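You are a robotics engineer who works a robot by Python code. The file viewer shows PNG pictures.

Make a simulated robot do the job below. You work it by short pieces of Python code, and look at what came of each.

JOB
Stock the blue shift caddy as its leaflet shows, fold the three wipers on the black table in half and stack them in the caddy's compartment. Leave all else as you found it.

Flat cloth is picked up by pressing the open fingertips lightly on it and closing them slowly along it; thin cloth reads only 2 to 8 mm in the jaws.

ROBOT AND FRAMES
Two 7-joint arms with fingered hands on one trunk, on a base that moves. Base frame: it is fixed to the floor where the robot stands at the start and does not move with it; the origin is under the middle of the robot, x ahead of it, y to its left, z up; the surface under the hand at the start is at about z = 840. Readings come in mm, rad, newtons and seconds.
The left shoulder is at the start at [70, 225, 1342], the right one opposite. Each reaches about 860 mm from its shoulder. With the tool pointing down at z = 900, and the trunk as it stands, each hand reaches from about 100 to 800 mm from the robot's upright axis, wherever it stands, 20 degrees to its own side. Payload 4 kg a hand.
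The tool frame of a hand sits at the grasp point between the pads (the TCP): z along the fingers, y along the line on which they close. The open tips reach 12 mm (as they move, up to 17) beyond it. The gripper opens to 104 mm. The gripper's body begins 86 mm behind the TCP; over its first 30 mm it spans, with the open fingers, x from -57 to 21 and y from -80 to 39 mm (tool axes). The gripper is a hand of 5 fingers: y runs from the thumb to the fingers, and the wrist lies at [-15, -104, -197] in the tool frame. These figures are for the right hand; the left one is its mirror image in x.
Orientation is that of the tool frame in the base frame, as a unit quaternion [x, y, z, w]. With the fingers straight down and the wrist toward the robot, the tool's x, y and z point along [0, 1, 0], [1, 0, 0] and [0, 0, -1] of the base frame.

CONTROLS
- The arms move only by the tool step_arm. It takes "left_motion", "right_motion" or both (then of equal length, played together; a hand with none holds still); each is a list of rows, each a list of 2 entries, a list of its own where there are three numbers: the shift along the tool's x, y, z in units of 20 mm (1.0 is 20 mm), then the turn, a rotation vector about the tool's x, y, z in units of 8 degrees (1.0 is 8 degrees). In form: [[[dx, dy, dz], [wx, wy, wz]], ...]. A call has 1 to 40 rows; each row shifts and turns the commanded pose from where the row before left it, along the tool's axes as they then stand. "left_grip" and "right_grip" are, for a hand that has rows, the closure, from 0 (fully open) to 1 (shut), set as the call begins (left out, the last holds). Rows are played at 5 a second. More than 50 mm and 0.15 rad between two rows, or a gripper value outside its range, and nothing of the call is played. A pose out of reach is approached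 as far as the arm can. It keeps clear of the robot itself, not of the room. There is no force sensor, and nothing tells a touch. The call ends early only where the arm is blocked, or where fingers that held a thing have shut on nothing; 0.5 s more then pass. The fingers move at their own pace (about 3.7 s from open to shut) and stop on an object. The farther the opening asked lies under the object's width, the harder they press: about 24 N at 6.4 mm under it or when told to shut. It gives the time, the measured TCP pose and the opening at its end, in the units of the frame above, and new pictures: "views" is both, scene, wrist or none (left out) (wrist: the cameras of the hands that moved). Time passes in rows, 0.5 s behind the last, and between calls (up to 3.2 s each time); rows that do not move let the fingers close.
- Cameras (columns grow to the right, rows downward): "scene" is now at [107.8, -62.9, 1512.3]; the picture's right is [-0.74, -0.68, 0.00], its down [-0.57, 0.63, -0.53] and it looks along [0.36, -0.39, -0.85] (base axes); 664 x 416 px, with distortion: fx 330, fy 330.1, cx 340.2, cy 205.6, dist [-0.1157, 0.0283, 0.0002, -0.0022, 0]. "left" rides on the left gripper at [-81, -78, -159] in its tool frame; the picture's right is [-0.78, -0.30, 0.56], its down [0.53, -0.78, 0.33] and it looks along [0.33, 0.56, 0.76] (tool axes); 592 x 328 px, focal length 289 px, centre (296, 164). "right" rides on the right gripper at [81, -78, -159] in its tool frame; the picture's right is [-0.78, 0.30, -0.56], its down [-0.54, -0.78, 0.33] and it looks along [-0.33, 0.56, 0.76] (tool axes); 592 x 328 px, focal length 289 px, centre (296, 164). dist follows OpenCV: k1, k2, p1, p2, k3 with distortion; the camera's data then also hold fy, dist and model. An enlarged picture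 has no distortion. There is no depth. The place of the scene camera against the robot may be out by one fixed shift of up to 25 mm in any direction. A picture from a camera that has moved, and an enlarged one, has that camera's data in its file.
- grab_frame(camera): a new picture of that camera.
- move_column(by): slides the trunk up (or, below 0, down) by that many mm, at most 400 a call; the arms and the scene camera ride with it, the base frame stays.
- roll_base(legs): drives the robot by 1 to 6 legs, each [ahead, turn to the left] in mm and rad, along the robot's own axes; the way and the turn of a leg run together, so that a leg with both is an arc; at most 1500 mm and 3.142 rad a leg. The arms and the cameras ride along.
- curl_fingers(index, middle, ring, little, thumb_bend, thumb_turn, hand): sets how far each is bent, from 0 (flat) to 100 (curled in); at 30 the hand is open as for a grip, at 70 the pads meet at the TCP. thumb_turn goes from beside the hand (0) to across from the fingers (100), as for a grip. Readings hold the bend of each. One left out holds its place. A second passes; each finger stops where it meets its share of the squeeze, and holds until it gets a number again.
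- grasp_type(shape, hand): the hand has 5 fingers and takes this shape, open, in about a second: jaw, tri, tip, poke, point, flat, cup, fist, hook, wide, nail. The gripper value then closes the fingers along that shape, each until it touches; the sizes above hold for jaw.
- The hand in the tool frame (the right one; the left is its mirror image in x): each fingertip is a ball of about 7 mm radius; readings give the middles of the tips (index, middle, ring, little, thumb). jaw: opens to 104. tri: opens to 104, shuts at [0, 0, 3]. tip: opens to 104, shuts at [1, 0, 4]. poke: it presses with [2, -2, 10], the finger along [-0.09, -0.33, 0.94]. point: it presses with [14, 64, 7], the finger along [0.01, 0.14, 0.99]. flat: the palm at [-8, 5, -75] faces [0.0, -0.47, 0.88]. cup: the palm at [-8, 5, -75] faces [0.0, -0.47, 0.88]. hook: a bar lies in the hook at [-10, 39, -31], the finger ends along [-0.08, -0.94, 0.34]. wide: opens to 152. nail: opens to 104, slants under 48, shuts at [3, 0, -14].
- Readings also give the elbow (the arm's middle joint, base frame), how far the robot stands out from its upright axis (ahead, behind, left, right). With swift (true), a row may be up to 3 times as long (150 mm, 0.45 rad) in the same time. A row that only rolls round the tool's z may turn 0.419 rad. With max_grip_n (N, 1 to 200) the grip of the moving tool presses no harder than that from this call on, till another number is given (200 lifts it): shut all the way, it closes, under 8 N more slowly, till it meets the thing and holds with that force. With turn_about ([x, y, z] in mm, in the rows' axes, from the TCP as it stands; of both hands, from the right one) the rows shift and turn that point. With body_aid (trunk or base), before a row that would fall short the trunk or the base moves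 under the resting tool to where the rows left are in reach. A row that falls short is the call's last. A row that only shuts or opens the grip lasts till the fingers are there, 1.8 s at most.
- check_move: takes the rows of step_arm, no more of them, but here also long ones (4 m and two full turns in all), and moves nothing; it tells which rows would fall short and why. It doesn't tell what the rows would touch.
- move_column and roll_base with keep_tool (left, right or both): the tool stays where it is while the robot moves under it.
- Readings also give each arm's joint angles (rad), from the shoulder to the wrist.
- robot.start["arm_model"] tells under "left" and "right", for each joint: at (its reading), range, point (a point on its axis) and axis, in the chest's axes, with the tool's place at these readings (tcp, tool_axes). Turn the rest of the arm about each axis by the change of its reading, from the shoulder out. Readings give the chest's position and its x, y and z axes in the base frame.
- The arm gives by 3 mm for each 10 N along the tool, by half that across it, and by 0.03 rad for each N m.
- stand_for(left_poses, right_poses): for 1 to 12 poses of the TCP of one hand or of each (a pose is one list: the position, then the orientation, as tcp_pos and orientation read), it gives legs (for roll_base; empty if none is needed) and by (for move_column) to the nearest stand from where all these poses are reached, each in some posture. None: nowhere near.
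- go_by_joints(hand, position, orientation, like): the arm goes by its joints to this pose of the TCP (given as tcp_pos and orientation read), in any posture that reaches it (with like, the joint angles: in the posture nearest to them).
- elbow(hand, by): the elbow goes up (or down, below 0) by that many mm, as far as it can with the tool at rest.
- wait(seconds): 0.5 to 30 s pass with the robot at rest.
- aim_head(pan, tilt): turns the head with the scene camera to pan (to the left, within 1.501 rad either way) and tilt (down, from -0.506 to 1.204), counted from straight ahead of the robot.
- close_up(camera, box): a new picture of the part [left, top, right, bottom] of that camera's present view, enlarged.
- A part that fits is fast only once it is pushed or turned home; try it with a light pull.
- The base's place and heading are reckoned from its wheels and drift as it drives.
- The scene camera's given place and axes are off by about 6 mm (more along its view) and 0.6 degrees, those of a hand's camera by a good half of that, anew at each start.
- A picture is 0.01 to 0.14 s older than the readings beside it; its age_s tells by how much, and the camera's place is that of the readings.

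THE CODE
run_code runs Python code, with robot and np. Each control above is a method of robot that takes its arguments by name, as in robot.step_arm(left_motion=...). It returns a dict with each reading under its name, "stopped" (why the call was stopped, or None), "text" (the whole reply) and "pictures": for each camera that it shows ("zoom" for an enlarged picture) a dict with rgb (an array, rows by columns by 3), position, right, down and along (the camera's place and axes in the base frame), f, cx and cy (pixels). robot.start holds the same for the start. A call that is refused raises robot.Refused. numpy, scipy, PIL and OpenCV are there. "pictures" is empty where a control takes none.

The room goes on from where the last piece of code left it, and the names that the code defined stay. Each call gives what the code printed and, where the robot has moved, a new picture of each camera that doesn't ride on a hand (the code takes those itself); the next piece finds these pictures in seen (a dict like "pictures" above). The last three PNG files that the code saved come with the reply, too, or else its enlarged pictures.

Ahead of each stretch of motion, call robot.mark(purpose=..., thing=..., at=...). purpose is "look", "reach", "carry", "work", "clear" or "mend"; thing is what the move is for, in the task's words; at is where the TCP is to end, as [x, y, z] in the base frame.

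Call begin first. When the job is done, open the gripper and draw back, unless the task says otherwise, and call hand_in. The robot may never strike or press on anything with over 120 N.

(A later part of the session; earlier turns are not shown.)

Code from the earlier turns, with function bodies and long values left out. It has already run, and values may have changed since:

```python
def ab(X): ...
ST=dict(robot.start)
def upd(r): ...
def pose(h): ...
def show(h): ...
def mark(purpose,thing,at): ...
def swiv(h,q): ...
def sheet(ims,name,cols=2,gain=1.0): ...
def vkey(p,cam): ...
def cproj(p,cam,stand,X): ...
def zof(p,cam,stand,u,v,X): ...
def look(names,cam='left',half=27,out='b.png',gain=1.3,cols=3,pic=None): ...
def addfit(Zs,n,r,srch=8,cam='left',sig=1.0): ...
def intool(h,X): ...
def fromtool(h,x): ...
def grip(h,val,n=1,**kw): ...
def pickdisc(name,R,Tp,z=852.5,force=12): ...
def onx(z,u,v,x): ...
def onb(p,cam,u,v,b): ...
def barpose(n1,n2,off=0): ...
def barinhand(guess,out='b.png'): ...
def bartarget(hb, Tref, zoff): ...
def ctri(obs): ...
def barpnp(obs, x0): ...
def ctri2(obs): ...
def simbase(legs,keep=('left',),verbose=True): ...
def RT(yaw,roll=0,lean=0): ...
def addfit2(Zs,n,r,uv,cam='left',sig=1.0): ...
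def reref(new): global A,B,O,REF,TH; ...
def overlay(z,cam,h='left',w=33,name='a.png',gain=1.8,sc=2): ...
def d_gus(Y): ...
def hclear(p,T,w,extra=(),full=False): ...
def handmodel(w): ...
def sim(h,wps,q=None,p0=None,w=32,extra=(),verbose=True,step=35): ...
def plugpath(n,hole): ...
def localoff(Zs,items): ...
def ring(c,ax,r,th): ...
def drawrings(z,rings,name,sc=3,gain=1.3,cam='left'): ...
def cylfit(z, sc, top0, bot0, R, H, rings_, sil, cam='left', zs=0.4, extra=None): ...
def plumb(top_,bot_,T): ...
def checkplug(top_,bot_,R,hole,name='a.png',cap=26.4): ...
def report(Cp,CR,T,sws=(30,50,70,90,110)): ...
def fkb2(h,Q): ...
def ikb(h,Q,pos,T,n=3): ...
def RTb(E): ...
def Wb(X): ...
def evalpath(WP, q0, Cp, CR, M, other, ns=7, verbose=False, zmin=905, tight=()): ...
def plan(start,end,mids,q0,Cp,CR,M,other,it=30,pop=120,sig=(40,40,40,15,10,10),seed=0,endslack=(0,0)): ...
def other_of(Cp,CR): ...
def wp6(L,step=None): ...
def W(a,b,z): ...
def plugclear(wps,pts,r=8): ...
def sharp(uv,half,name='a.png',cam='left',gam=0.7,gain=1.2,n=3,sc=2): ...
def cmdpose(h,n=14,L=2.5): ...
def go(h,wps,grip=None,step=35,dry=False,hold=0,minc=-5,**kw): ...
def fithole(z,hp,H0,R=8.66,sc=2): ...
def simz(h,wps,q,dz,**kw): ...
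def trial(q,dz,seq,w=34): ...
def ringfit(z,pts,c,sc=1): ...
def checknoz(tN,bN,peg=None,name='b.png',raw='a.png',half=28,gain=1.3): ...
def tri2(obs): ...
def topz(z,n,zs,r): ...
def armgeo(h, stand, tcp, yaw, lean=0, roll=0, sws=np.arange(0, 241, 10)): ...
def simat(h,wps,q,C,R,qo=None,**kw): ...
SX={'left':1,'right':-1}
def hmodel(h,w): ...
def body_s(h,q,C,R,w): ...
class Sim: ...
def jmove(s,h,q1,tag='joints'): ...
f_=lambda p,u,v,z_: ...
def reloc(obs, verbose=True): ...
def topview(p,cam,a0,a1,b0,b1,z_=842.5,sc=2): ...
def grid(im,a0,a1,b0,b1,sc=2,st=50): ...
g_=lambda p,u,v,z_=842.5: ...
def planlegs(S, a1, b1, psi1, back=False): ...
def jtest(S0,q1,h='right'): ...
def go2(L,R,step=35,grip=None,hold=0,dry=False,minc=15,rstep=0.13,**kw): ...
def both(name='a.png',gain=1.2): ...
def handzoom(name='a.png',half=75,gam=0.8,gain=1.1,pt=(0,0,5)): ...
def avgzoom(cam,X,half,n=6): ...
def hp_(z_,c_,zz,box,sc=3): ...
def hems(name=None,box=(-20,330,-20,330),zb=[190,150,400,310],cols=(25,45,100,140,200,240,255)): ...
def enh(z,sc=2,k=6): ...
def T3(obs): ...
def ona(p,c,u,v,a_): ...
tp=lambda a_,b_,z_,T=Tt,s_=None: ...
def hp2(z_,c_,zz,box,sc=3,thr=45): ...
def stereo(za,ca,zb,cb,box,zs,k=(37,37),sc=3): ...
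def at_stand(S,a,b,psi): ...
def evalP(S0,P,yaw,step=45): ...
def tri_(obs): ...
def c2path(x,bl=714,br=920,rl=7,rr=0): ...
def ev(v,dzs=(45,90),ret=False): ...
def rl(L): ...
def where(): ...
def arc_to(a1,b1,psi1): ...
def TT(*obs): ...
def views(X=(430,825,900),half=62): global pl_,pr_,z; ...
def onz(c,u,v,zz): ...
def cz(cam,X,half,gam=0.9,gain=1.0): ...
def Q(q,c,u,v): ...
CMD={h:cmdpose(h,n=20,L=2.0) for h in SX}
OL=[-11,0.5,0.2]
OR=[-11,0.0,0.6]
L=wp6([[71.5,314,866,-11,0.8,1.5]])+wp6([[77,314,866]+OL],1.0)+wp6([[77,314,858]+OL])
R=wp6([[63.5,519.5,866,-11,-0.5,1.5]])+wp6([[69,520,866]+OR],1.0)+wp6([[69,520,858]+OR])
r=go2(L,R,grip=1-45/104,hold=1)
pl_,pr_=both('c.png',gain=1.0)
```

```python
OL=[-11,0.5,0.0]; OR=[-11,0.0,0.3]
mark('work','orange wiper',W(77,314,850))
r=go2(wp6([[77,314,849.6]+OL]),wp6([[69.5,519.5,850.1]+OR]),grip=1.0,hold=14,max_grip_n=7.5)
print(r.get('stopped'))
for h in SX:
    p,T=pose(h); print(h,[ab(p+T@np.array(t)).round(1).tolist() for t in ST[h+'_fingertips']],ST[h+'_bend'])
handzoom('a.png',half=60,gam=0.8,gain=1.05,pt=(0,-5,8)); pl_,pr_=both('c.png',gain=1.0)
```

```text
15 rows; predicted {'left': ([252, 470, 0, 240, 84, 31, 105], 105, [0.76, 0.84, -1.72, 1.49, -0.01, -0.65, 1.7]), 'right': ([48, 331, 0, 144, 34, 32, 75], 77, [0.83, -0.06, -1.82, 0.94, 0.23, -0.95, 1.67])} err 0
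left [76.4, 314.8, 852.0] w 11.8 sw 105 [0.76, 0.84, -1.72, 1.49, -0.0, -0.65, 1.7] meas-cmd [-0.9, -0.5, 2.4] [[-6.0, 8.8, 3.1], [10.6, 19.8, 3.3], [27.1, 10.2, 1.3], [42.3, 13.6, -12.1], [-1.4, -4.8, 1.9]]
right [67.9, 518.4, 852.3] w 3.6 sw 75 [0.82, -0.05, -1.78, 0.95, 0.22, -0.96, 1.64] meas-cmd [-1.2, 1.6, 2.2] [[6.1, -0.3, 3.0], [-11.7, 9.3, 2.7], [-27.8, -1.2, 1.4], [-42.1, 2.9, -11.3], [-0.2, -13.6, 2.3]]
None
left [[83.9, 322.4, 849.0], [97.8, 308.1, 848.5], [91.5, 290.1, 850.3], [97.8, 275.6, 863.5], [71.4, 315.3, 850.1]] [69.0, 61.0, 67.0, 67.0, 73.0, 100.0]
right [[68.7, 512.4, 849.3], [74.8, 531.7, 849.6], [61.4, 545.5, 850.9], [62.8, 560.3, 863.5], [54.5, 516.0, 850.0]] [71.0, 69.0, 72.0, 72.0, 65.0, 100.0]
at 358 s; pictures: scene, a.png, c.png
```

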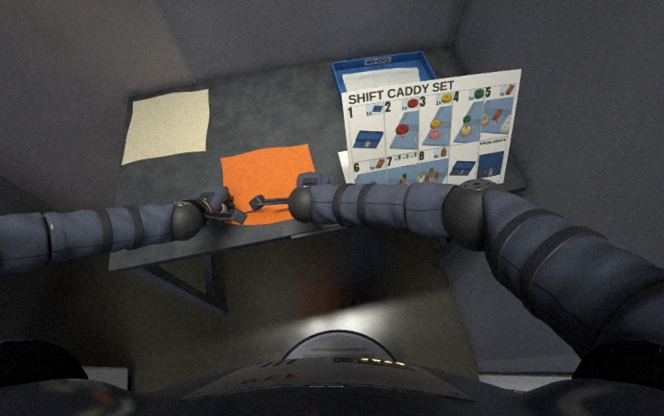

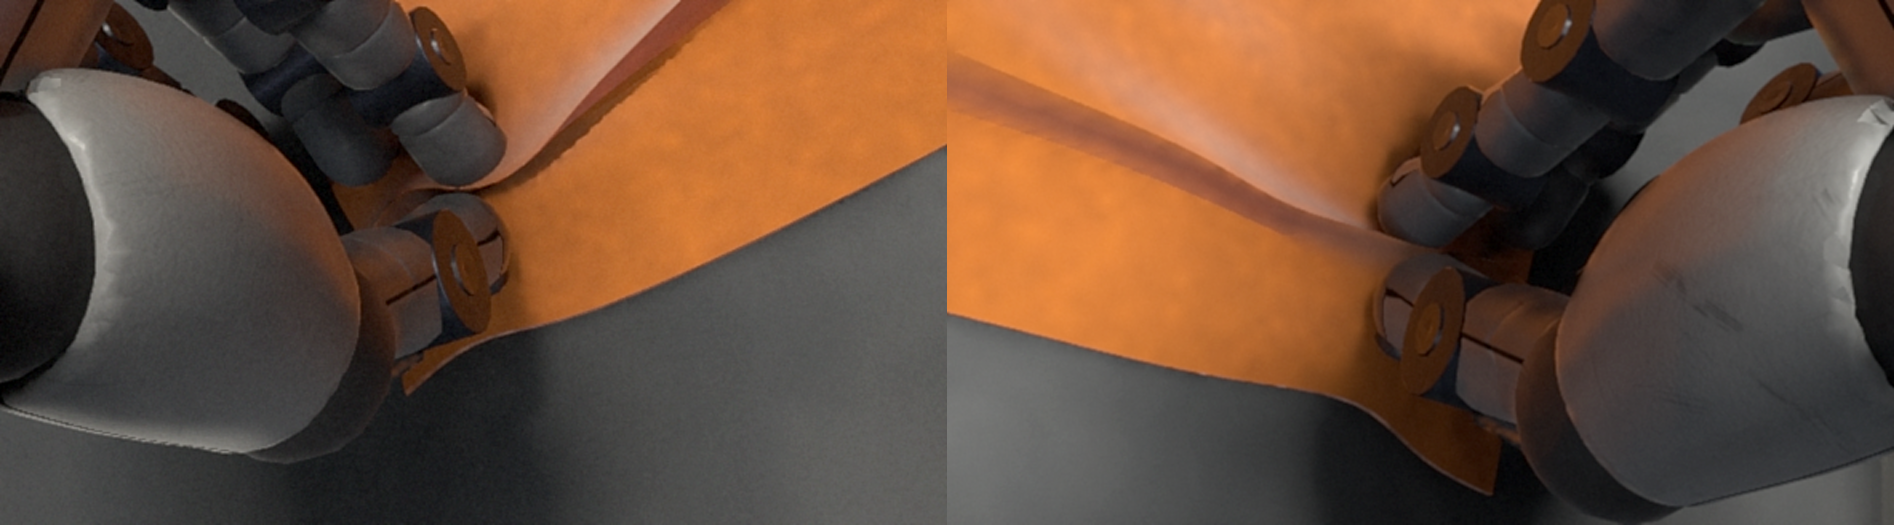

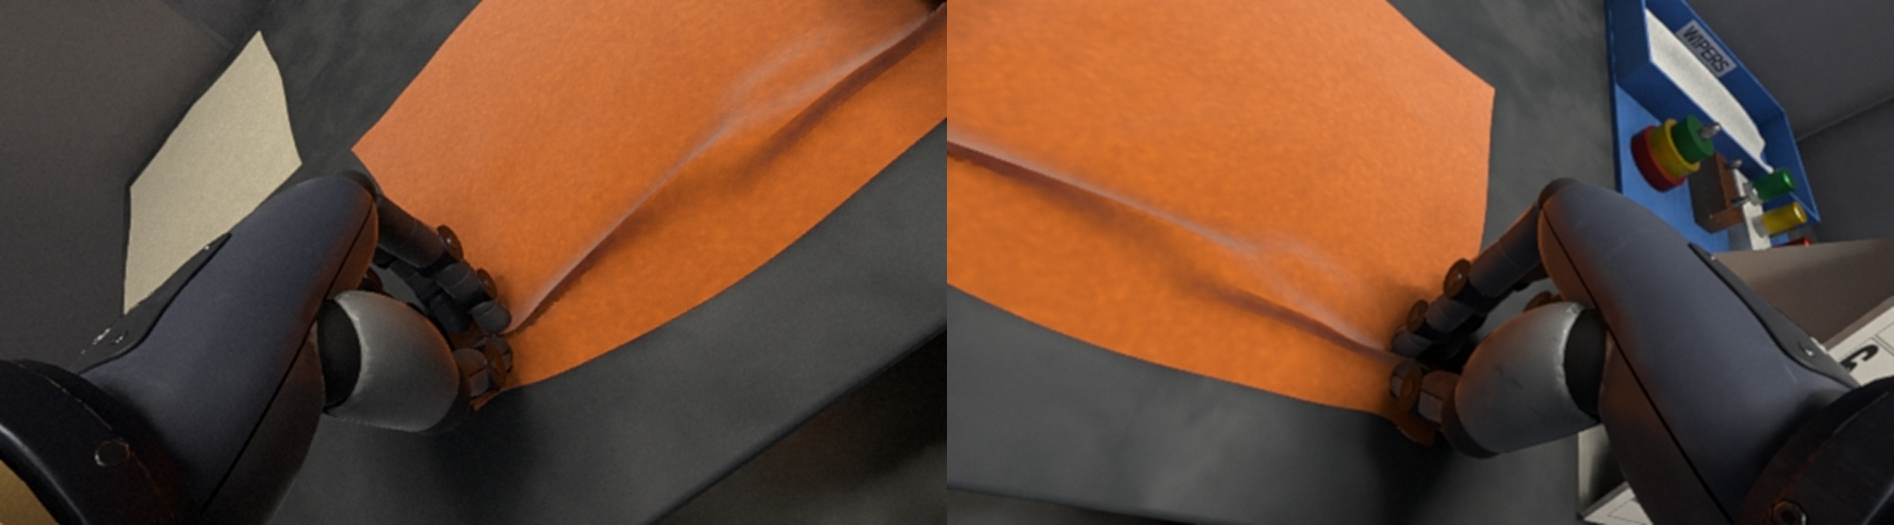

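```python
mark('carry','orange wiper',W(84,314,880))
r=go2(wp6([[77,314,851.6]+OL]),wp6([[69.5,519.5,852.0]+OR]),grip=1.0,hold=5,max_grip_n=9); print(r.get('stopped'))
handzoom('a.png',half=60,gam=0.8,gain=1.05,pt=(0,-5,8))
r=go2(wp6([[78,314,858]+OL],4)+wp6([[83,314,880,-11,2,0.5]],8),wp6([[70.5,519.5,858]+OR],4)+wp6([[75,519.5,880,-11,0,0.5]],8),hold=1); print(r.get('stopped'))
handzoom('b.png',half=60,gam=0.8,gain=1.05,pt=(0,-5,8)); pl_,pr_=both('c.png',gain=1.0)
```

```text
6 rows; predicted {'left': ([252, 470, 0, 241, 84, 31, 105], 105, [0.76, 0.84, -1.72, 1.49, 0.0, -0.65, 1.7]), 'right': ([48, 330, 0, 142, 35, 32, 75], 75, [0.82, -0.05, -1.78, 0.94, 0.21, -0.95, 1.64])} err 0
left [76.5, 313.9, 852.8] w 11.6 sw 105 [0.76, 0.85, -1.72, 1.5, 0.0, -0.65, 1.7] meas-cmd [-0.5, 0.3, 1.2] [[-5.6, 10.3, 2.8], [11.3, 18.9, 3.4], [27.1, 10.2, 1.3], [42.3, 13.6, -12.1], [0.0, -4.3, 1.9]]
right [68.4, 518.9, 852.6] w 1.7 sw 73 [0.8, -0.04, -1.75, 0.95, 0.2, -0.96, 1.62] meas-cmd [-0.9, 1.0, 0.6] [[7.2, -0.3, 3.5], [-11.2, 6.3, 2.9], [-27.8, -1.2, 1.4], [-42.1, 2.9, -11.3], [0.8, -13.4, 2.4]]
None
6 rows; predicted {'left': ([253, 461, 0, 241, 84, 30, 104], 105, [0.8, 0.9, -1.72, 1.57, 0.05, -0.65, 1.67]), 'right': ([47, 315, 0, 142, 36, 33, 67], 73, [0.85, -0.01, -1.73, 1.05, 0.22, -1.03, 1.6])} err 0
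left [83.1, 313.6, 880.5] w 11.6 sw 106 [0.82, 0.9, -1.74, 1.58, 0.05, -0.66, 1.68] meas-cmd [0.2, 0.3, 0.5] [[-5.6, 10.3, 2.8], [11.3, 18.9, 3.4], [27.1, 10.2, 1.3], [42.3, 13.6, -12.1], [0.3, -3.7, 1.0]]
right [74.0, 519.6, 879.9] w 1.7 sw 68 [0.81, -0.0, -1.65, 1.06, 0.18, -1.04, 1.54] meas-cmd [-1.0, 0.2, -0.1] [[7.2, -0.3, 3.5], [-11.2, 6.3, 2.9], [-27.8, -1.2, 1.4], [-42.1, 2.9, -11.3], [-0.7, -12.3, 2.2]]
None
at 361 s; pictures: scene, a.png, b.png, c.png
```

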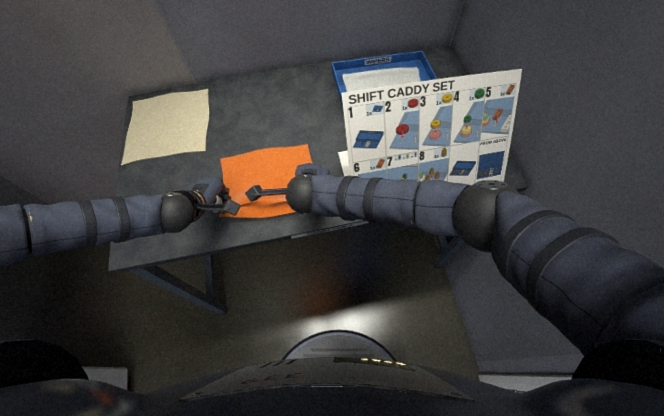

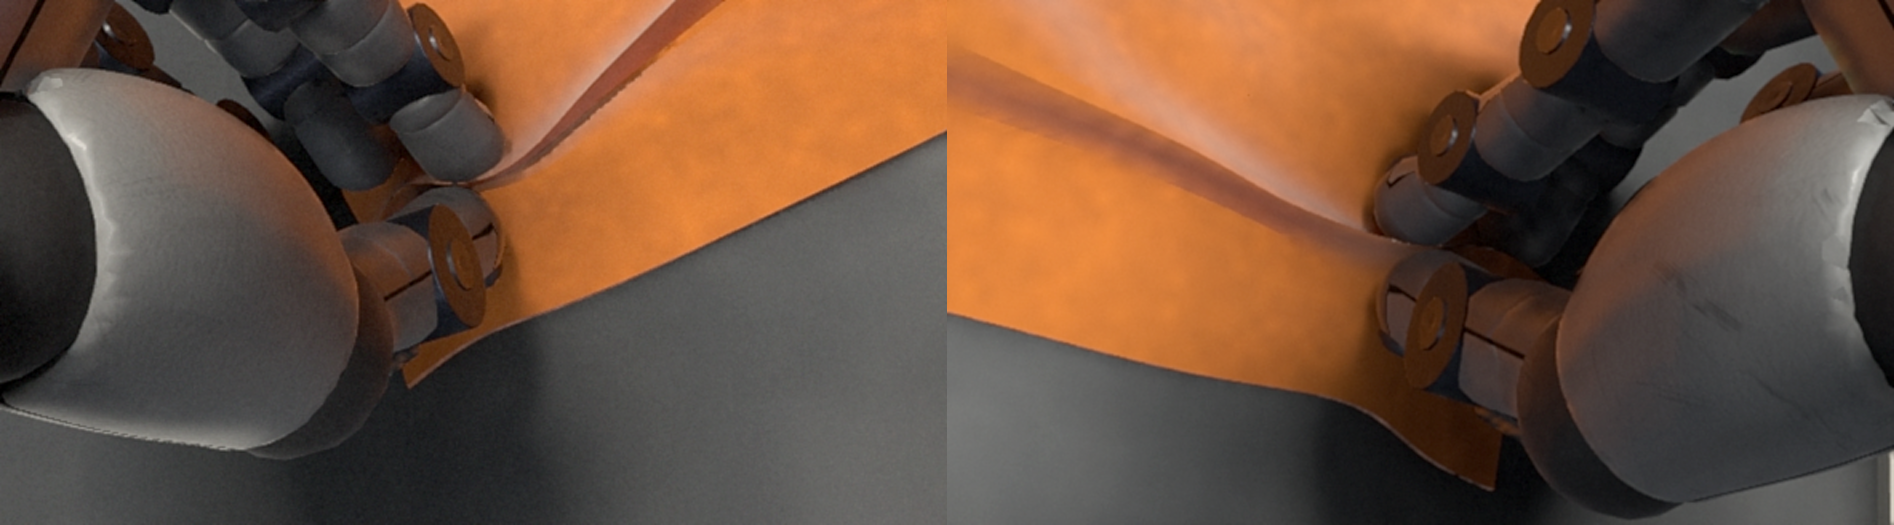

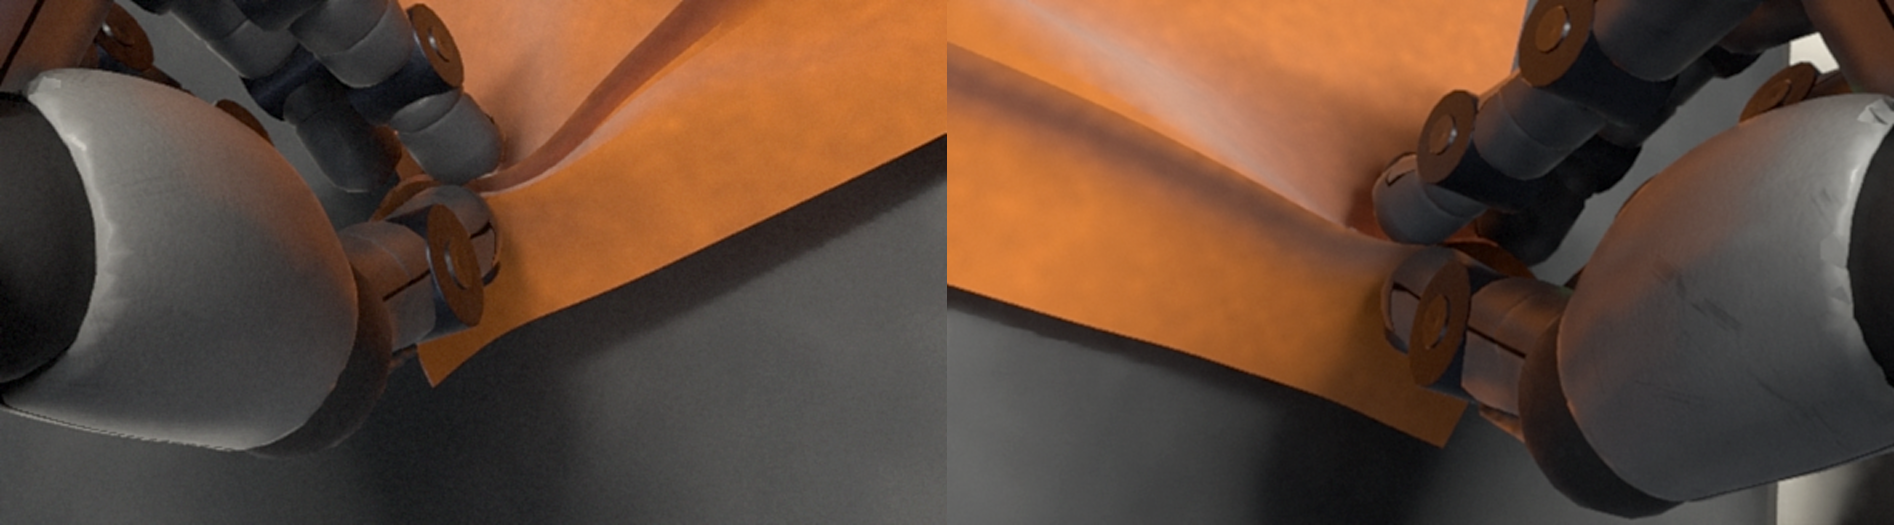

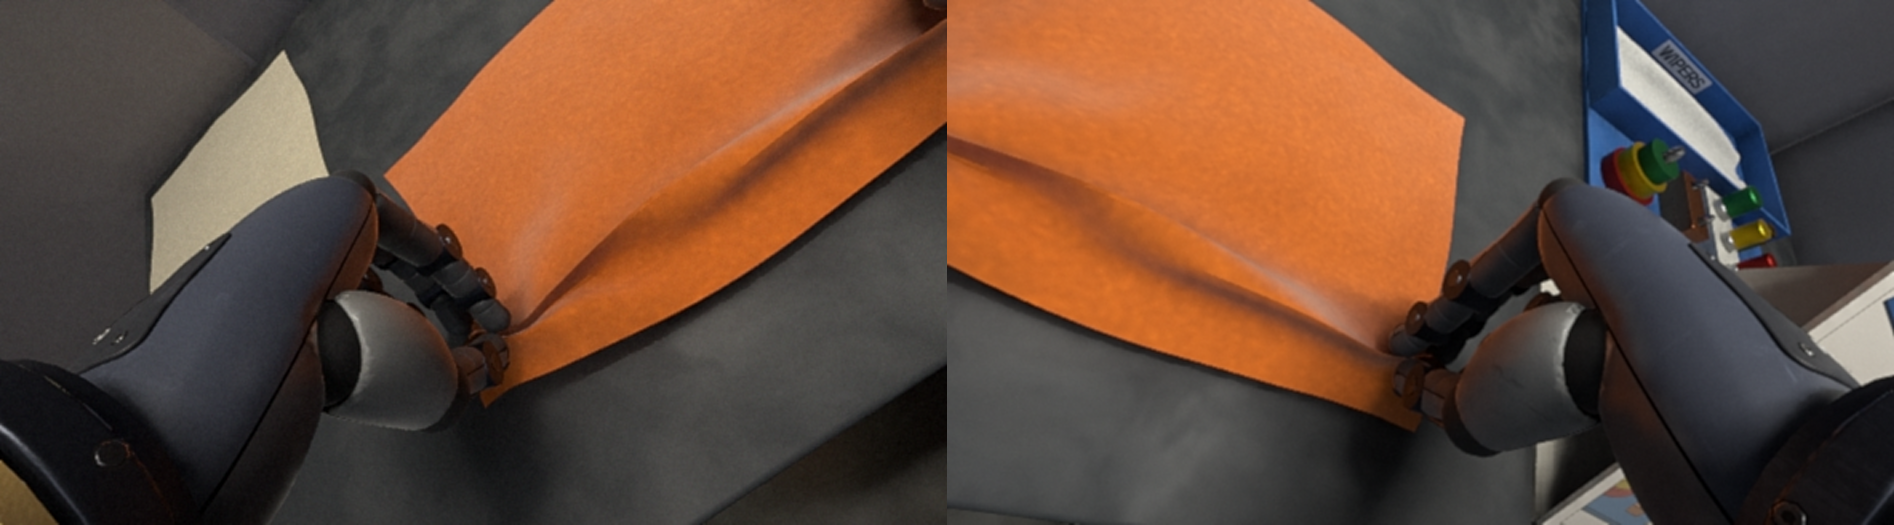

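```python
L=wp6([[130,314,970,-11,5,1]],20)+wp6([[175,314,1060,-11,7,2],[185,314,1135,-11,7,3]],26); R=wp6([[122,519,970,-11,0,1]],20)+wp6([[166,519,1060,-11,0,2],[175,519,1135,-11,0,3]],26)
S=Sim(); S.arms(L,R); S.elbow('right',160); S.base([[283,0]])
S=Sim(); S.elbow('right',120); S.arms(L,R); S.base([[283,0]])
```

```text
arms0 | stand [-447.0, 480.0, 1439.0] -12 err 0
    l [130, 314, 970] y-11 leaf/wall/oth/body/lim/sv/q6 [262, 414, 5, 255, 79, 27, 105] sw 105 [1.06, 1.01, -1.78, 1.7, 0.36, -0.63, 1.48]
    r [122, 519, 970] y-11 leaf/wall/oth/body/lim/sv/q6 [48, 303, 5, 151, 40, 37, 54] sw 70 [0.96, 0.01, -1.57, 1.17, 0.32, -1.16, 1.42]
arms1 | stand [-447.0, 480.0, 1439.0] -12 err 0
    l [175, 314, 1060] y-11 leaf/wall/oth/body/lim/sv/q6 [275, 369, 13, 289, 76, 25, 106] sw 103 [1.3, 1.06, -1.81, 1.73, 0.7, -0.64, 1.23]
    r [166, 519, 1060] y-11 leaf/wall/oth/body/lim/sv/q6 [48, 301, 13, 183, 39, 38, 46] sw 71 [1.11, -0.01, -1.48, 1.18, 0.45, -1.24, 1.31]
arms2 | stand [-447.0, 480.0, 1439.0] -12 err 0
    l [185, 314, 1135] y-11 leaf/wall/oth/body/lim/sv/q6 [293, 360, 17, 309, 70, 25, 96] sw 100 [1.46, 1.12, -1.79, 1.81, 0.88, -0.74, 1.1]
    r [175, 519, 1135] y-11 leaf/wall/oth/body/lim/sv/q6 [55, 295, 17, 208, 40, 38, 34] sw 71 [1.21, 0.01, -1.42, 1.27, 0.52, -1.36, 1.27]
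elbow | stand [-447.0, 480.0, 1439.0] -12 err 0
    l [185, 314, 1135] y-11 leaf/wall/oth/body/lim/sv/q6 [298, 360, 17, 312, 70, 27, 96] sw 100 [1.46, 1.12, -1.79, 1.81, 0.88, -0.74, 1.1]
    r [175, 519, 1135] y-11 leaf/wall/oth/body/lim/sv/q6 [71, 290, 17, 223, 28, 29, 37] sw 126 [1.73, -0.12, -2.19, 1.27, 1.13, -0.93, 1.69]
leg | stand [-171.0, 541.0, 1439.0] -12 err 0
    l [462, 375, 1135] y-11 leaf/wall/oth/body/lim/sv/q6 [294, 83, 17, 312, 70, 27, 96] sw 100 [1.46, 1.12, -1.79, 1.81, 0.88, -0.74, 1.1]
    r [452, 580, 1135] y-11 leaf/wall/oth/body/lim/sv/q6 [72, 99, 17, 227, 28, 29, 77] sw 126 [1.73, -0.12, -2.19, 1.27, 1.13, -0.93, 1.69]
elbow | stand [-447.0, 480.0, 1439.0] -12 err 0
    l [84, 315, 881] y-11 leaf/wall/oth/body/lim/sv/q6 [260, 460, 3, 248, 83, 31, 104] sw 106 [0.82, 0.9, -1.74, 1.58, 0.05, -0.66, 1.68]
    r [74, 519, 880] y-11 leaf/wall/oth/body/lim/sv/q6 [47, 314, 3, 154, 1, 27, 67] sw 130 [1.25, -0.27, -2.56, 1.06, 0.75, -0.79, 2.16]
arms0 | stand [-447.0, 480.0, 1439.0] -12 err 0
    l [130, 314, 970] y-11 leaf/wall/oth/body/lim/sv/q6 [262, 414, 5, 255, 79, 27, 105] sw 105 [1.06, 1.01, -1.78, 1.7, 0.36, -0.63, 1.48]
    r [122, 519, 970] y-11 leaf/wall/oth/body/lim/sv/q6 [47, 345, 5, 197, 2, 26, 91] sw 133 [1.47, -0.24, -2.48, 1.17, 0.92, -0.79, 2.02]
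arms1 | stand [-447.0, 480.0, 1439.0] -12 err 0
    l [175, 314, 1060] y-11 leaf/wall/oth/body/lim/sv/q6 [275, 369, 13, 289, 76, 25, 106] sw 103 [1.3, 1.06, -1.81, 1.73, 0.7, -0.64, 1.23]
    r [166, 519, 1060] y-11 leaf/wall/oth/body/lim/sv/q6 [48, 345, 13, 217, 10, 25, 90] sw 135 [1.65, -0.22, -2.39, 1.18, 1.12, -0.8, 1.82]
arms2 | stand [-447.0, 480.0, 1439.0] -12 err 0
    l [185, 314, 1135] y-11 leaf/wall/oth/body/lim/sv/q6 [293, 360, 17, 309, 70, 25, 96] sw 100 [1.46, 1.12, -1.79, 1.81, 0.88, -0.74, 1.1]
    r [175, 519, 1135] y-11 leaf/wall/oth/body/lim/sv/q6 [55, 345, 17, 221, 19, 26, 86] sw 135 [1.81, -0.18, -2.31, 1.27, 1.22, -0.84, 1.74]
leg | stand [-171.0, 541.0, 1439.0] -12 err 0
    l [462, 375, 1135] y-11 leaf/wall/oth/body/lim/sv/q6 [294, 83, 17, 312, 70, 27, 96] sw 100 [1.46, 1.12, -1.79, 1.81, 0.88, -0.74, 1.1]
    r [452, 580, 1135] y-11 leaf/wall/oth/body/lim/sv/q6 [72, 99, 17, 221, 22, 27, 86] sw 135 [1.81, -0.18, -2.31, 1.27, 1.22, -0.84, 1.74]
at 361 s; pictures: none, as the robot has not moved
```

```python
mark('carry','orange wiper',W(140,314,1135))
L=wp6([[120,314,970,-11,5,1]],20)+wp6([[140,314,1060,-11,7,2],[140,314,1135,-11,7,3]],26); R=wp6([[113,519,970,-11,0,1]],20)+wp6([[134,519,1060,-11,0,2],[134,519,1135,-11,0,3]],26)
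r=go2(L,R,hold=2); print(r.get('stopped')); show('right')
views((140,420,1030),95)
S=Sim(); S.base([[287,0]])
```

```text
14 rows; predicted {'left': ([264, 404, 5, 255, 53, 27, 89], 99, [1.4, 1.21, -1.75, 1.99, 0.77, -0.81, 1.19]), 'right': ([48, 275, 5, 152, 41, 37, 24], 71, [1.18, 0.07, -1.43, 1.47, 0.49, -1.46, 1.34])} err 0
left [140.7, 313.3, 1135.6] w 11.6 sw 99 [1.41, 1.21, -1.75, 1.98, 0.78, -0.81, 1.19] meas-cmd [0.9, 0.5, 0.6] [[-5.6, 10.3, 2.8], [11.3, 18.9, 3.4], [27.1, 10.2, 1.3], [42.3, 13.6, -12.1], [0.3, -3.7, 1.0]]
right [134.6, 519.0, 1135.1] w 1.7 sw 70 [1.18, 0.07, -1.43, 1.46, 0.5, -1.46, 1.34] meas-cmd [0.5, -0.2, 0.1] [[7.2, -0.3, 3.5], [-11.2, 6.3, 2.9], [-27.8, -1.2, 1.4], [-42.1, 2.9, -11.3], [-0.7, -12.3, 2.2]]
None
right abz [ 134.6  519.  1135.1] yaw -10.9 tilt 2.8 w 1.7 q [1.18, 0.07, -1.43, 1.46, 0.5, -1.46, 1.34] ((72, 'fing'), (269, 'upper'), array([-128.,  785., 1315.])) chest z 1438.3
leg | stand [-166.0, 542.0, 1438.0] -12 err 0
    l [421, 375, 1136] y-11 leaf/wall/oth/body/lim/sv/q6 [288, 123, 19, 292, 53, 29, 89] sw 99 [1.41, 1.21, -1.75, 1.98, 0.78, -0.81, 1.19]
    r [415, 581, 1136] y-11 leaf/wall/oth/body/lim/sv/q6 [64, 135, 19, 215, 47, 45, 24] sw 70 [1.18, 0.07, -1.43, 1.46, 0.5, -1.46, 1.34]
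at 366 s; pictures: scene, c.png, b.png
```

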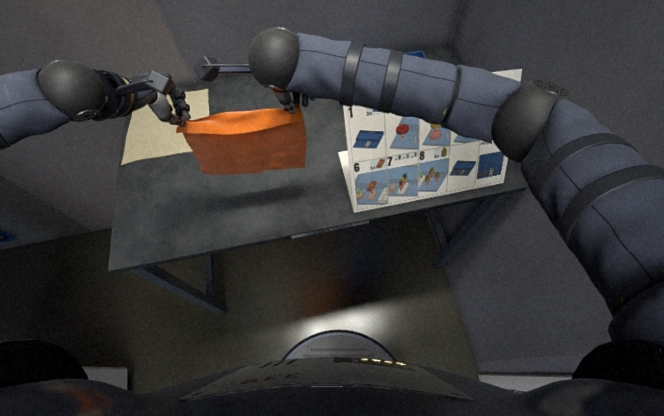

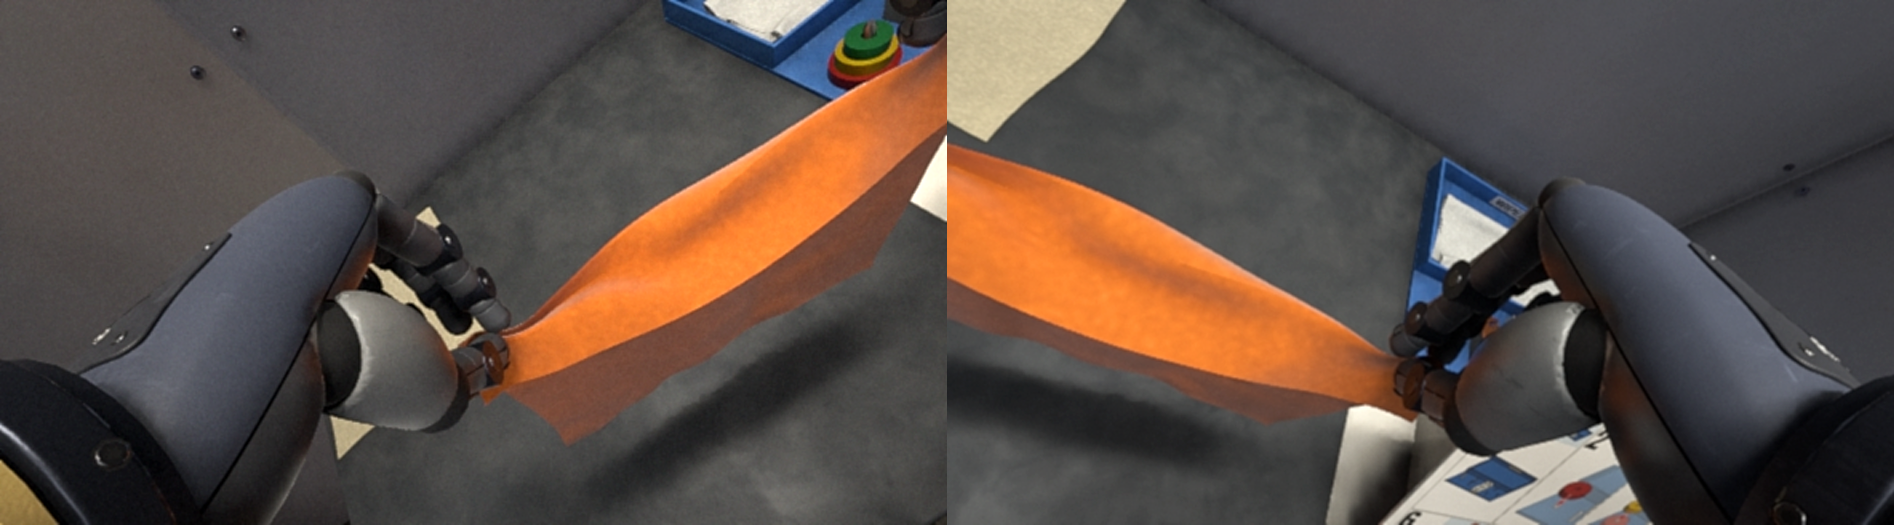

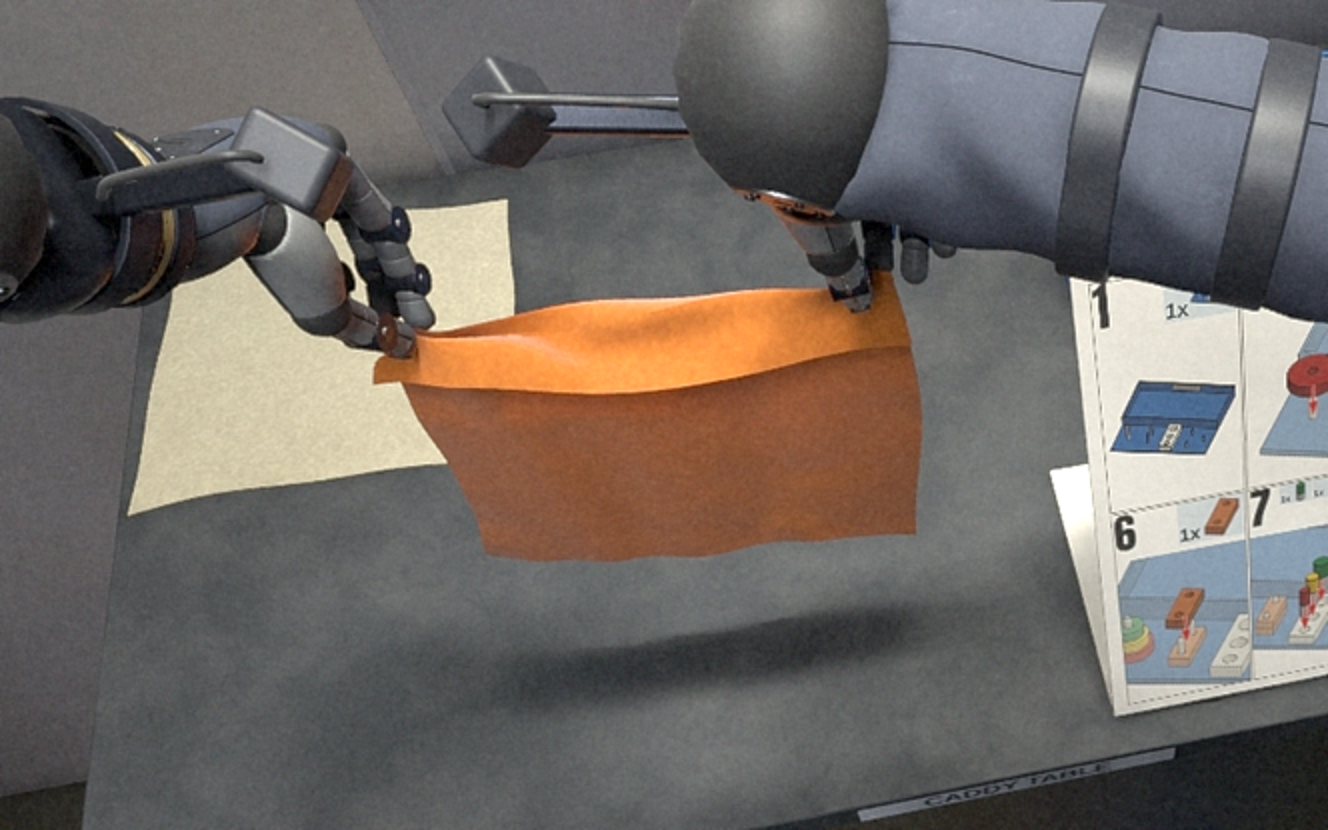

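```python
print('BL',TT(('s',487,554),('l',568,446)),'BR',TT(('s',916,533),('r',1268,426),('l',871,268)))
print('TL',TT(('s',372,383),('l',485,404)),'TR',TT(('s',910,347),('r',1414,422)))
S=Sim(); S.v=False; S.elbow('right',125); S.v=True; S.base([[287,0]]); S.arms(*c2path((-27,-17,-15,-14,15,-2),bl=724,br=929))
```

```text
BL ([137.9, 286.1, 962.3], [1.1, 1.1]) BR ([127.6, 526.1, 921.8], [0.7, 1.2, 0.6])
TL ([128.9, 294.7, 1117.6], [1.0, 1.0]) TR ([111.8, 538.3, 1103.4], [2.3, 2.3])
leg | stand [-166.0, 542.0, 1438.0] -12 err 0
    l [421, 375, 1136] y-11 leaf/wall/oth/body/lim/sv/q6 [288, 123, 19, 292, 53, 29, 89] sw 99 [1.41, 1.21, -1.75, 1.98, 0.78, -0.81, 1.19]
    r [415, 581, 1136] y-11 leaf/wall/oth/body/lim/sv/q6 [64, 135, 19, 233, 43, 38, 52] sw 108 [1.59, 0.02, -1.95, 1.46, 0.89, -1.18, 1.69]
arms0 | stand [-166.0, 542.0, 1438.0] -12 err 0
    l [400, 604, 1110] y-21 leaf/wall/oth/body/lim/sv/q6 [209, 124, 20, 271, 54, 30, 65] sw 94 [1.43, 0.51, -1.73, 1.59, 1.13, -1.05, 1.13]
    r [400, 809, 1110] y-21 leaf/wall/oth/body/lim/sv/q6 [209, 80, 20, 237, 47, 33, 53] sw 108 [1.6, 0.5, -1.97, 1.46, 1.23, -1.04, 1.27]
arms1 | stand [-166.0, 542.0, 1438.0] -12 err 0
    l [392, 724, 1098] y-27 leaf/wall/oth/body/lim/sv/q6 [198, 129, 39, 246, 56, 31, 65] sw 92 [1.4, 0.16, -1.71, 1.26, 1.17, -1.03, 1.03]
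    r [392, 929, 1098] y-27 leaf/wall/oth/body/lim/sv/q6 [199, 35, 39, 283, 58, 30, 67] sw 109 [1.58, 0.69, -1.99, 1.38, 1.27, -0.96, 1.12]
arms2 | stand [-166.0, 542.0, 1438.0] -12 err 0
    l [390, 724, 1050] y-27 leaf/wall/oth/body/lim/sv/q6 [187, 134, 51, 239, 54, 29, 69] sw 92 [1.32, 0.13, -1.75, 1.19, 1.12, -0.96, 1.03]
    r [390, 929, 1050] y-27 leaf/wall/oth/body/lim/sv/q6 [175, 37, 51, 297, 56, 28, 77] sw 111 [1.49, 0.66, -2.01, 1.32, 1.22, -0.88, 1.15]
arms3 | stand [-166.0, 542.0, 1438.0] -12 err 0
    l [500, 724, 938] y-17 leaf/wall/oth/body/lim/sv/q6 [115, 51, 33, 194, 37, 21, 80] sw 89 [1.02, -0.03, -1.79, 0.66, 0.17, -0.52, 1.68]
    r [500, 929, 938] y-17 leaf/wall/oth/body/lim/sv/q6 [57, 48, 33, 249, 53, 18, 89] sw 109 [1.1, 0.35, -1.91, 0.73, 0.24, -0.4, 1.72]
arms4 | stand [-166.0, 542.0, 1438.0] -12 err 0
    l [460, 724, 920] y-16 leaf/wall/oth/body/lim/sv/q6 [106, 62, 30, 193, 38, 21, 109] sw 89 [1.02, -0.02, -1.8, 0.75, 0.41, -0.61, 1.53]
    r [460, 929, 920] y-16 leaf/wall/oth/body/lim/sv/q6 [59, 72, 30, 253, 53, 16, 130] sw 116 [1.16, 0.41, -2.04, 0.84, 0.55, -0.4, 1.53]
arms5 | stand [-166.0, 542.0, 1438.0] -12 err 0
    l [412, 724, 870] y-15 leaf/wall/oth/body/lim/sv/q6 [73, 96, 27, 174, 31, 17, 109] sw 87 [0.95, -0.09, -1.81, 0.64, 0.58, -0.6, 1.41]
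    r [412, 929, 870] y-15 leaf/wall/oth/body/lim/sv/q6 [32, 105, 27, 253, 39, 11, 132] sw 124 [1.13, 0.39, -2.17, 0.79, 0.86, -0.32, 1.34]
at 366 s; pictures: none, as the robot has not moved
```

```python
mark('carry','orange wiper',W(415,581,1135))
r=upd(robot.elbow(hand='right',by=135)); print(r.get('stopped'),swiv('right',np.array(ST['right_joint angles'])))
r=upd(robot.roll_base(legs=[[289,0]])); print(r.get('stopped')); where()
Zs=look(['cBL','cBR','cML','cMR','lfTL','bFR','bNR','bFL'],cam='scene',half=20,cols=3)
```

```text
None 111
None
stand [-169.1  542.3 1438.5] -12.8
at 374 s; pictures: scene, b.png
```

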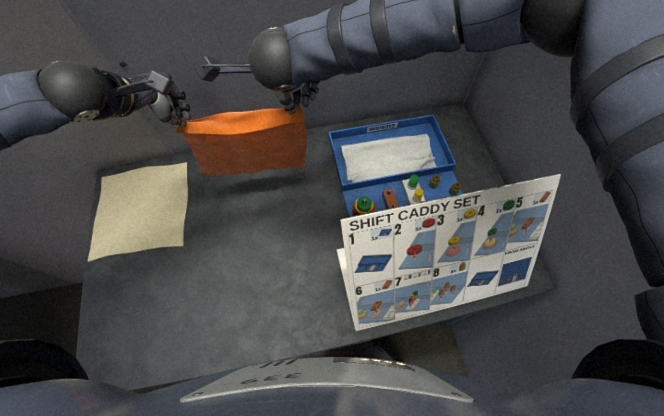

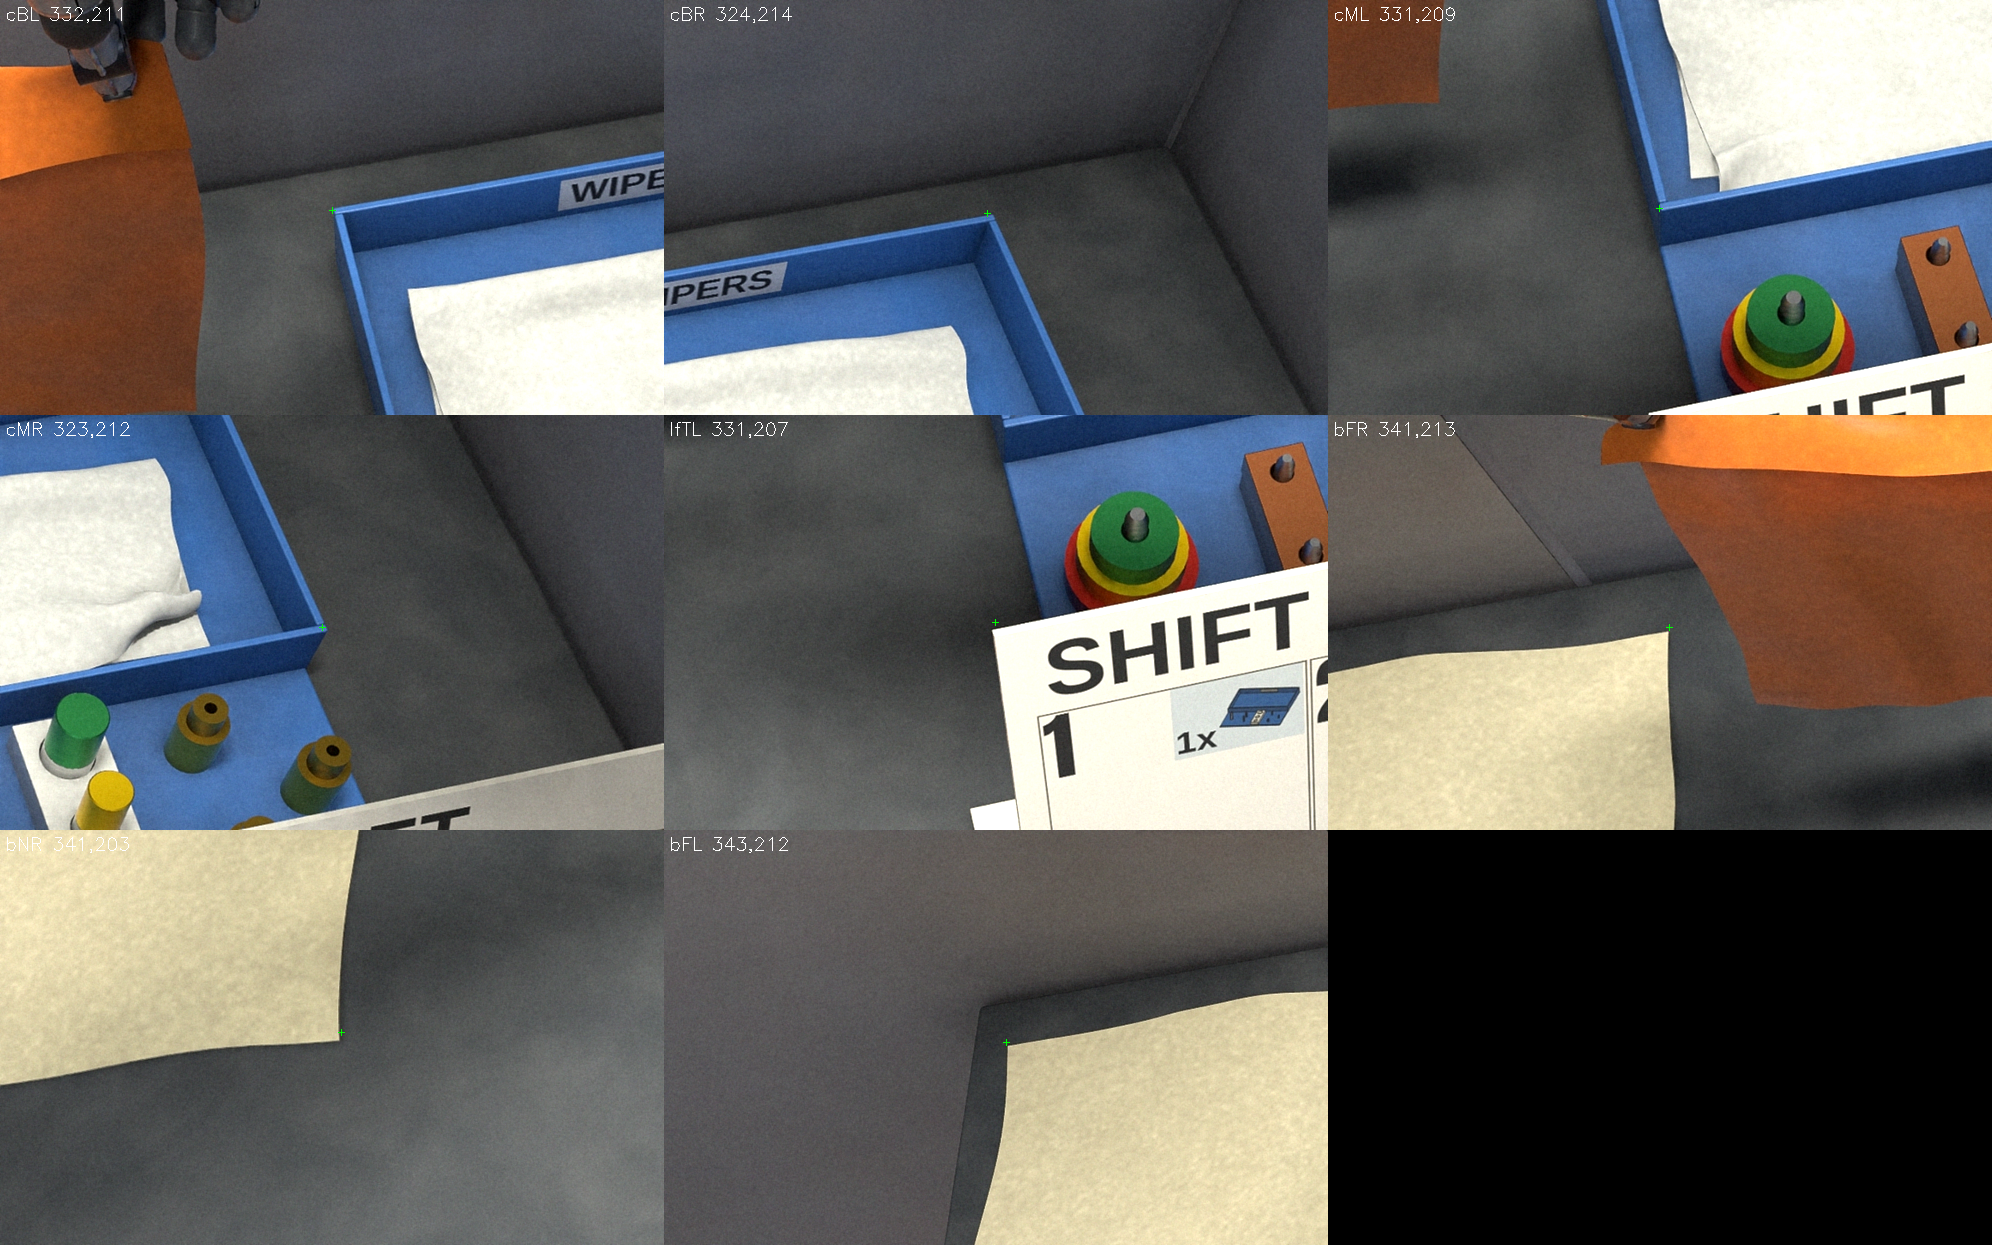

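```python
rl([('cBL',333,210),('cBR',992,214),('cML',1659.5,209.5),('cMR',326.5,629),('lfTL',992,630),('bFR',1668,631.5),('bNR',339,1041),('bFL',1008,1046)])
where(); CMD={h:cmdpose(h,n=20,L=2.0) for h in SX}
mark('carry','orange wiper',W(398,715,1080))
r=go2(wp6([[405,590,1095,-19,7,-4],[398,712,1080,-25,7,-11]],30),wp6([[403,794,1120,-19,0,-4],[396,915,1110,-25,0,-11]],30),hold=3)
print(r.get('stopped')); show('right'); views((420,820,930),66)
```

```text
reloc [1.8, 0.1, -0.9] res mm [-0.1, 1.6, -1.9, 1.0, 0.4, 1.0, -1.1, 0.2, 1.6, -0.6, 0.8, -0.3, 1.4, -2.0, -1.3, -0.1]
stand [-167.3  541.7 1438.5] -12.9
cmd-meas [-1.72, 0.0, 0.76] [-0.06, -0.19, 0.04] res 0.42 20
cmd-meas [-1.63, 0.67, 1.12] [-0.16, -0.21, -0.11] res 0.44 20
16 rows; predicted {'left': ([196, 125, 19, 247, 53, 30, 70], 91, [1.35, 0.21, -1.71, 1.32, 1.05, -1.0, 1.12]), 'right': ([203, 41, 19, 236, 46, 29, 56], 114, [1.67, 0.65, -2.09, 1.43, 1.25, -0.9, 1.19])} err 0
left [397.5, 711.8, 1080.2] w 11.6 sw 90 [1.34, 0.22, -1.69, 1.31, 1.04, -1.01, 1.1] meas-cmd [-0.4, 0.4, 0.2] [[-5.6, 10.3, 2.8], [11.3, 18.9, 3.4], [27.1, 10.2, 1.3], [42.3, 13.6, -12.1], [0.3, -3.7, 1.0]]
right [397.5, 914.9, 1109.2] w 1.7 sw 113 [1.65, 0.65, -2.07, 1.42, 1.25, -0.91, 1.18] meas-cmd [1.4, -0.4, -0.8] [[7.2, -0.3, 3.5], [-11.2, 6.3, 2.9], [-27.8, -1.2, 1.4], [-42.1, 2.9, -11.3], [-0.7, -12.3, 2.2]]
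None
right abz [ 397.5  914.9 1109.2] yaw -24.8 tilt 11.0 w 1.7 q [1.65, 0.65, -2.07, 1.42, 1.25, -0.91, 1.18] ((184, 'thumb'), (35, 'upper'), array([  74., 1019., 1451.])) chest z 1439.1
at 378 s; pictures: scene, c.png, b.png
```

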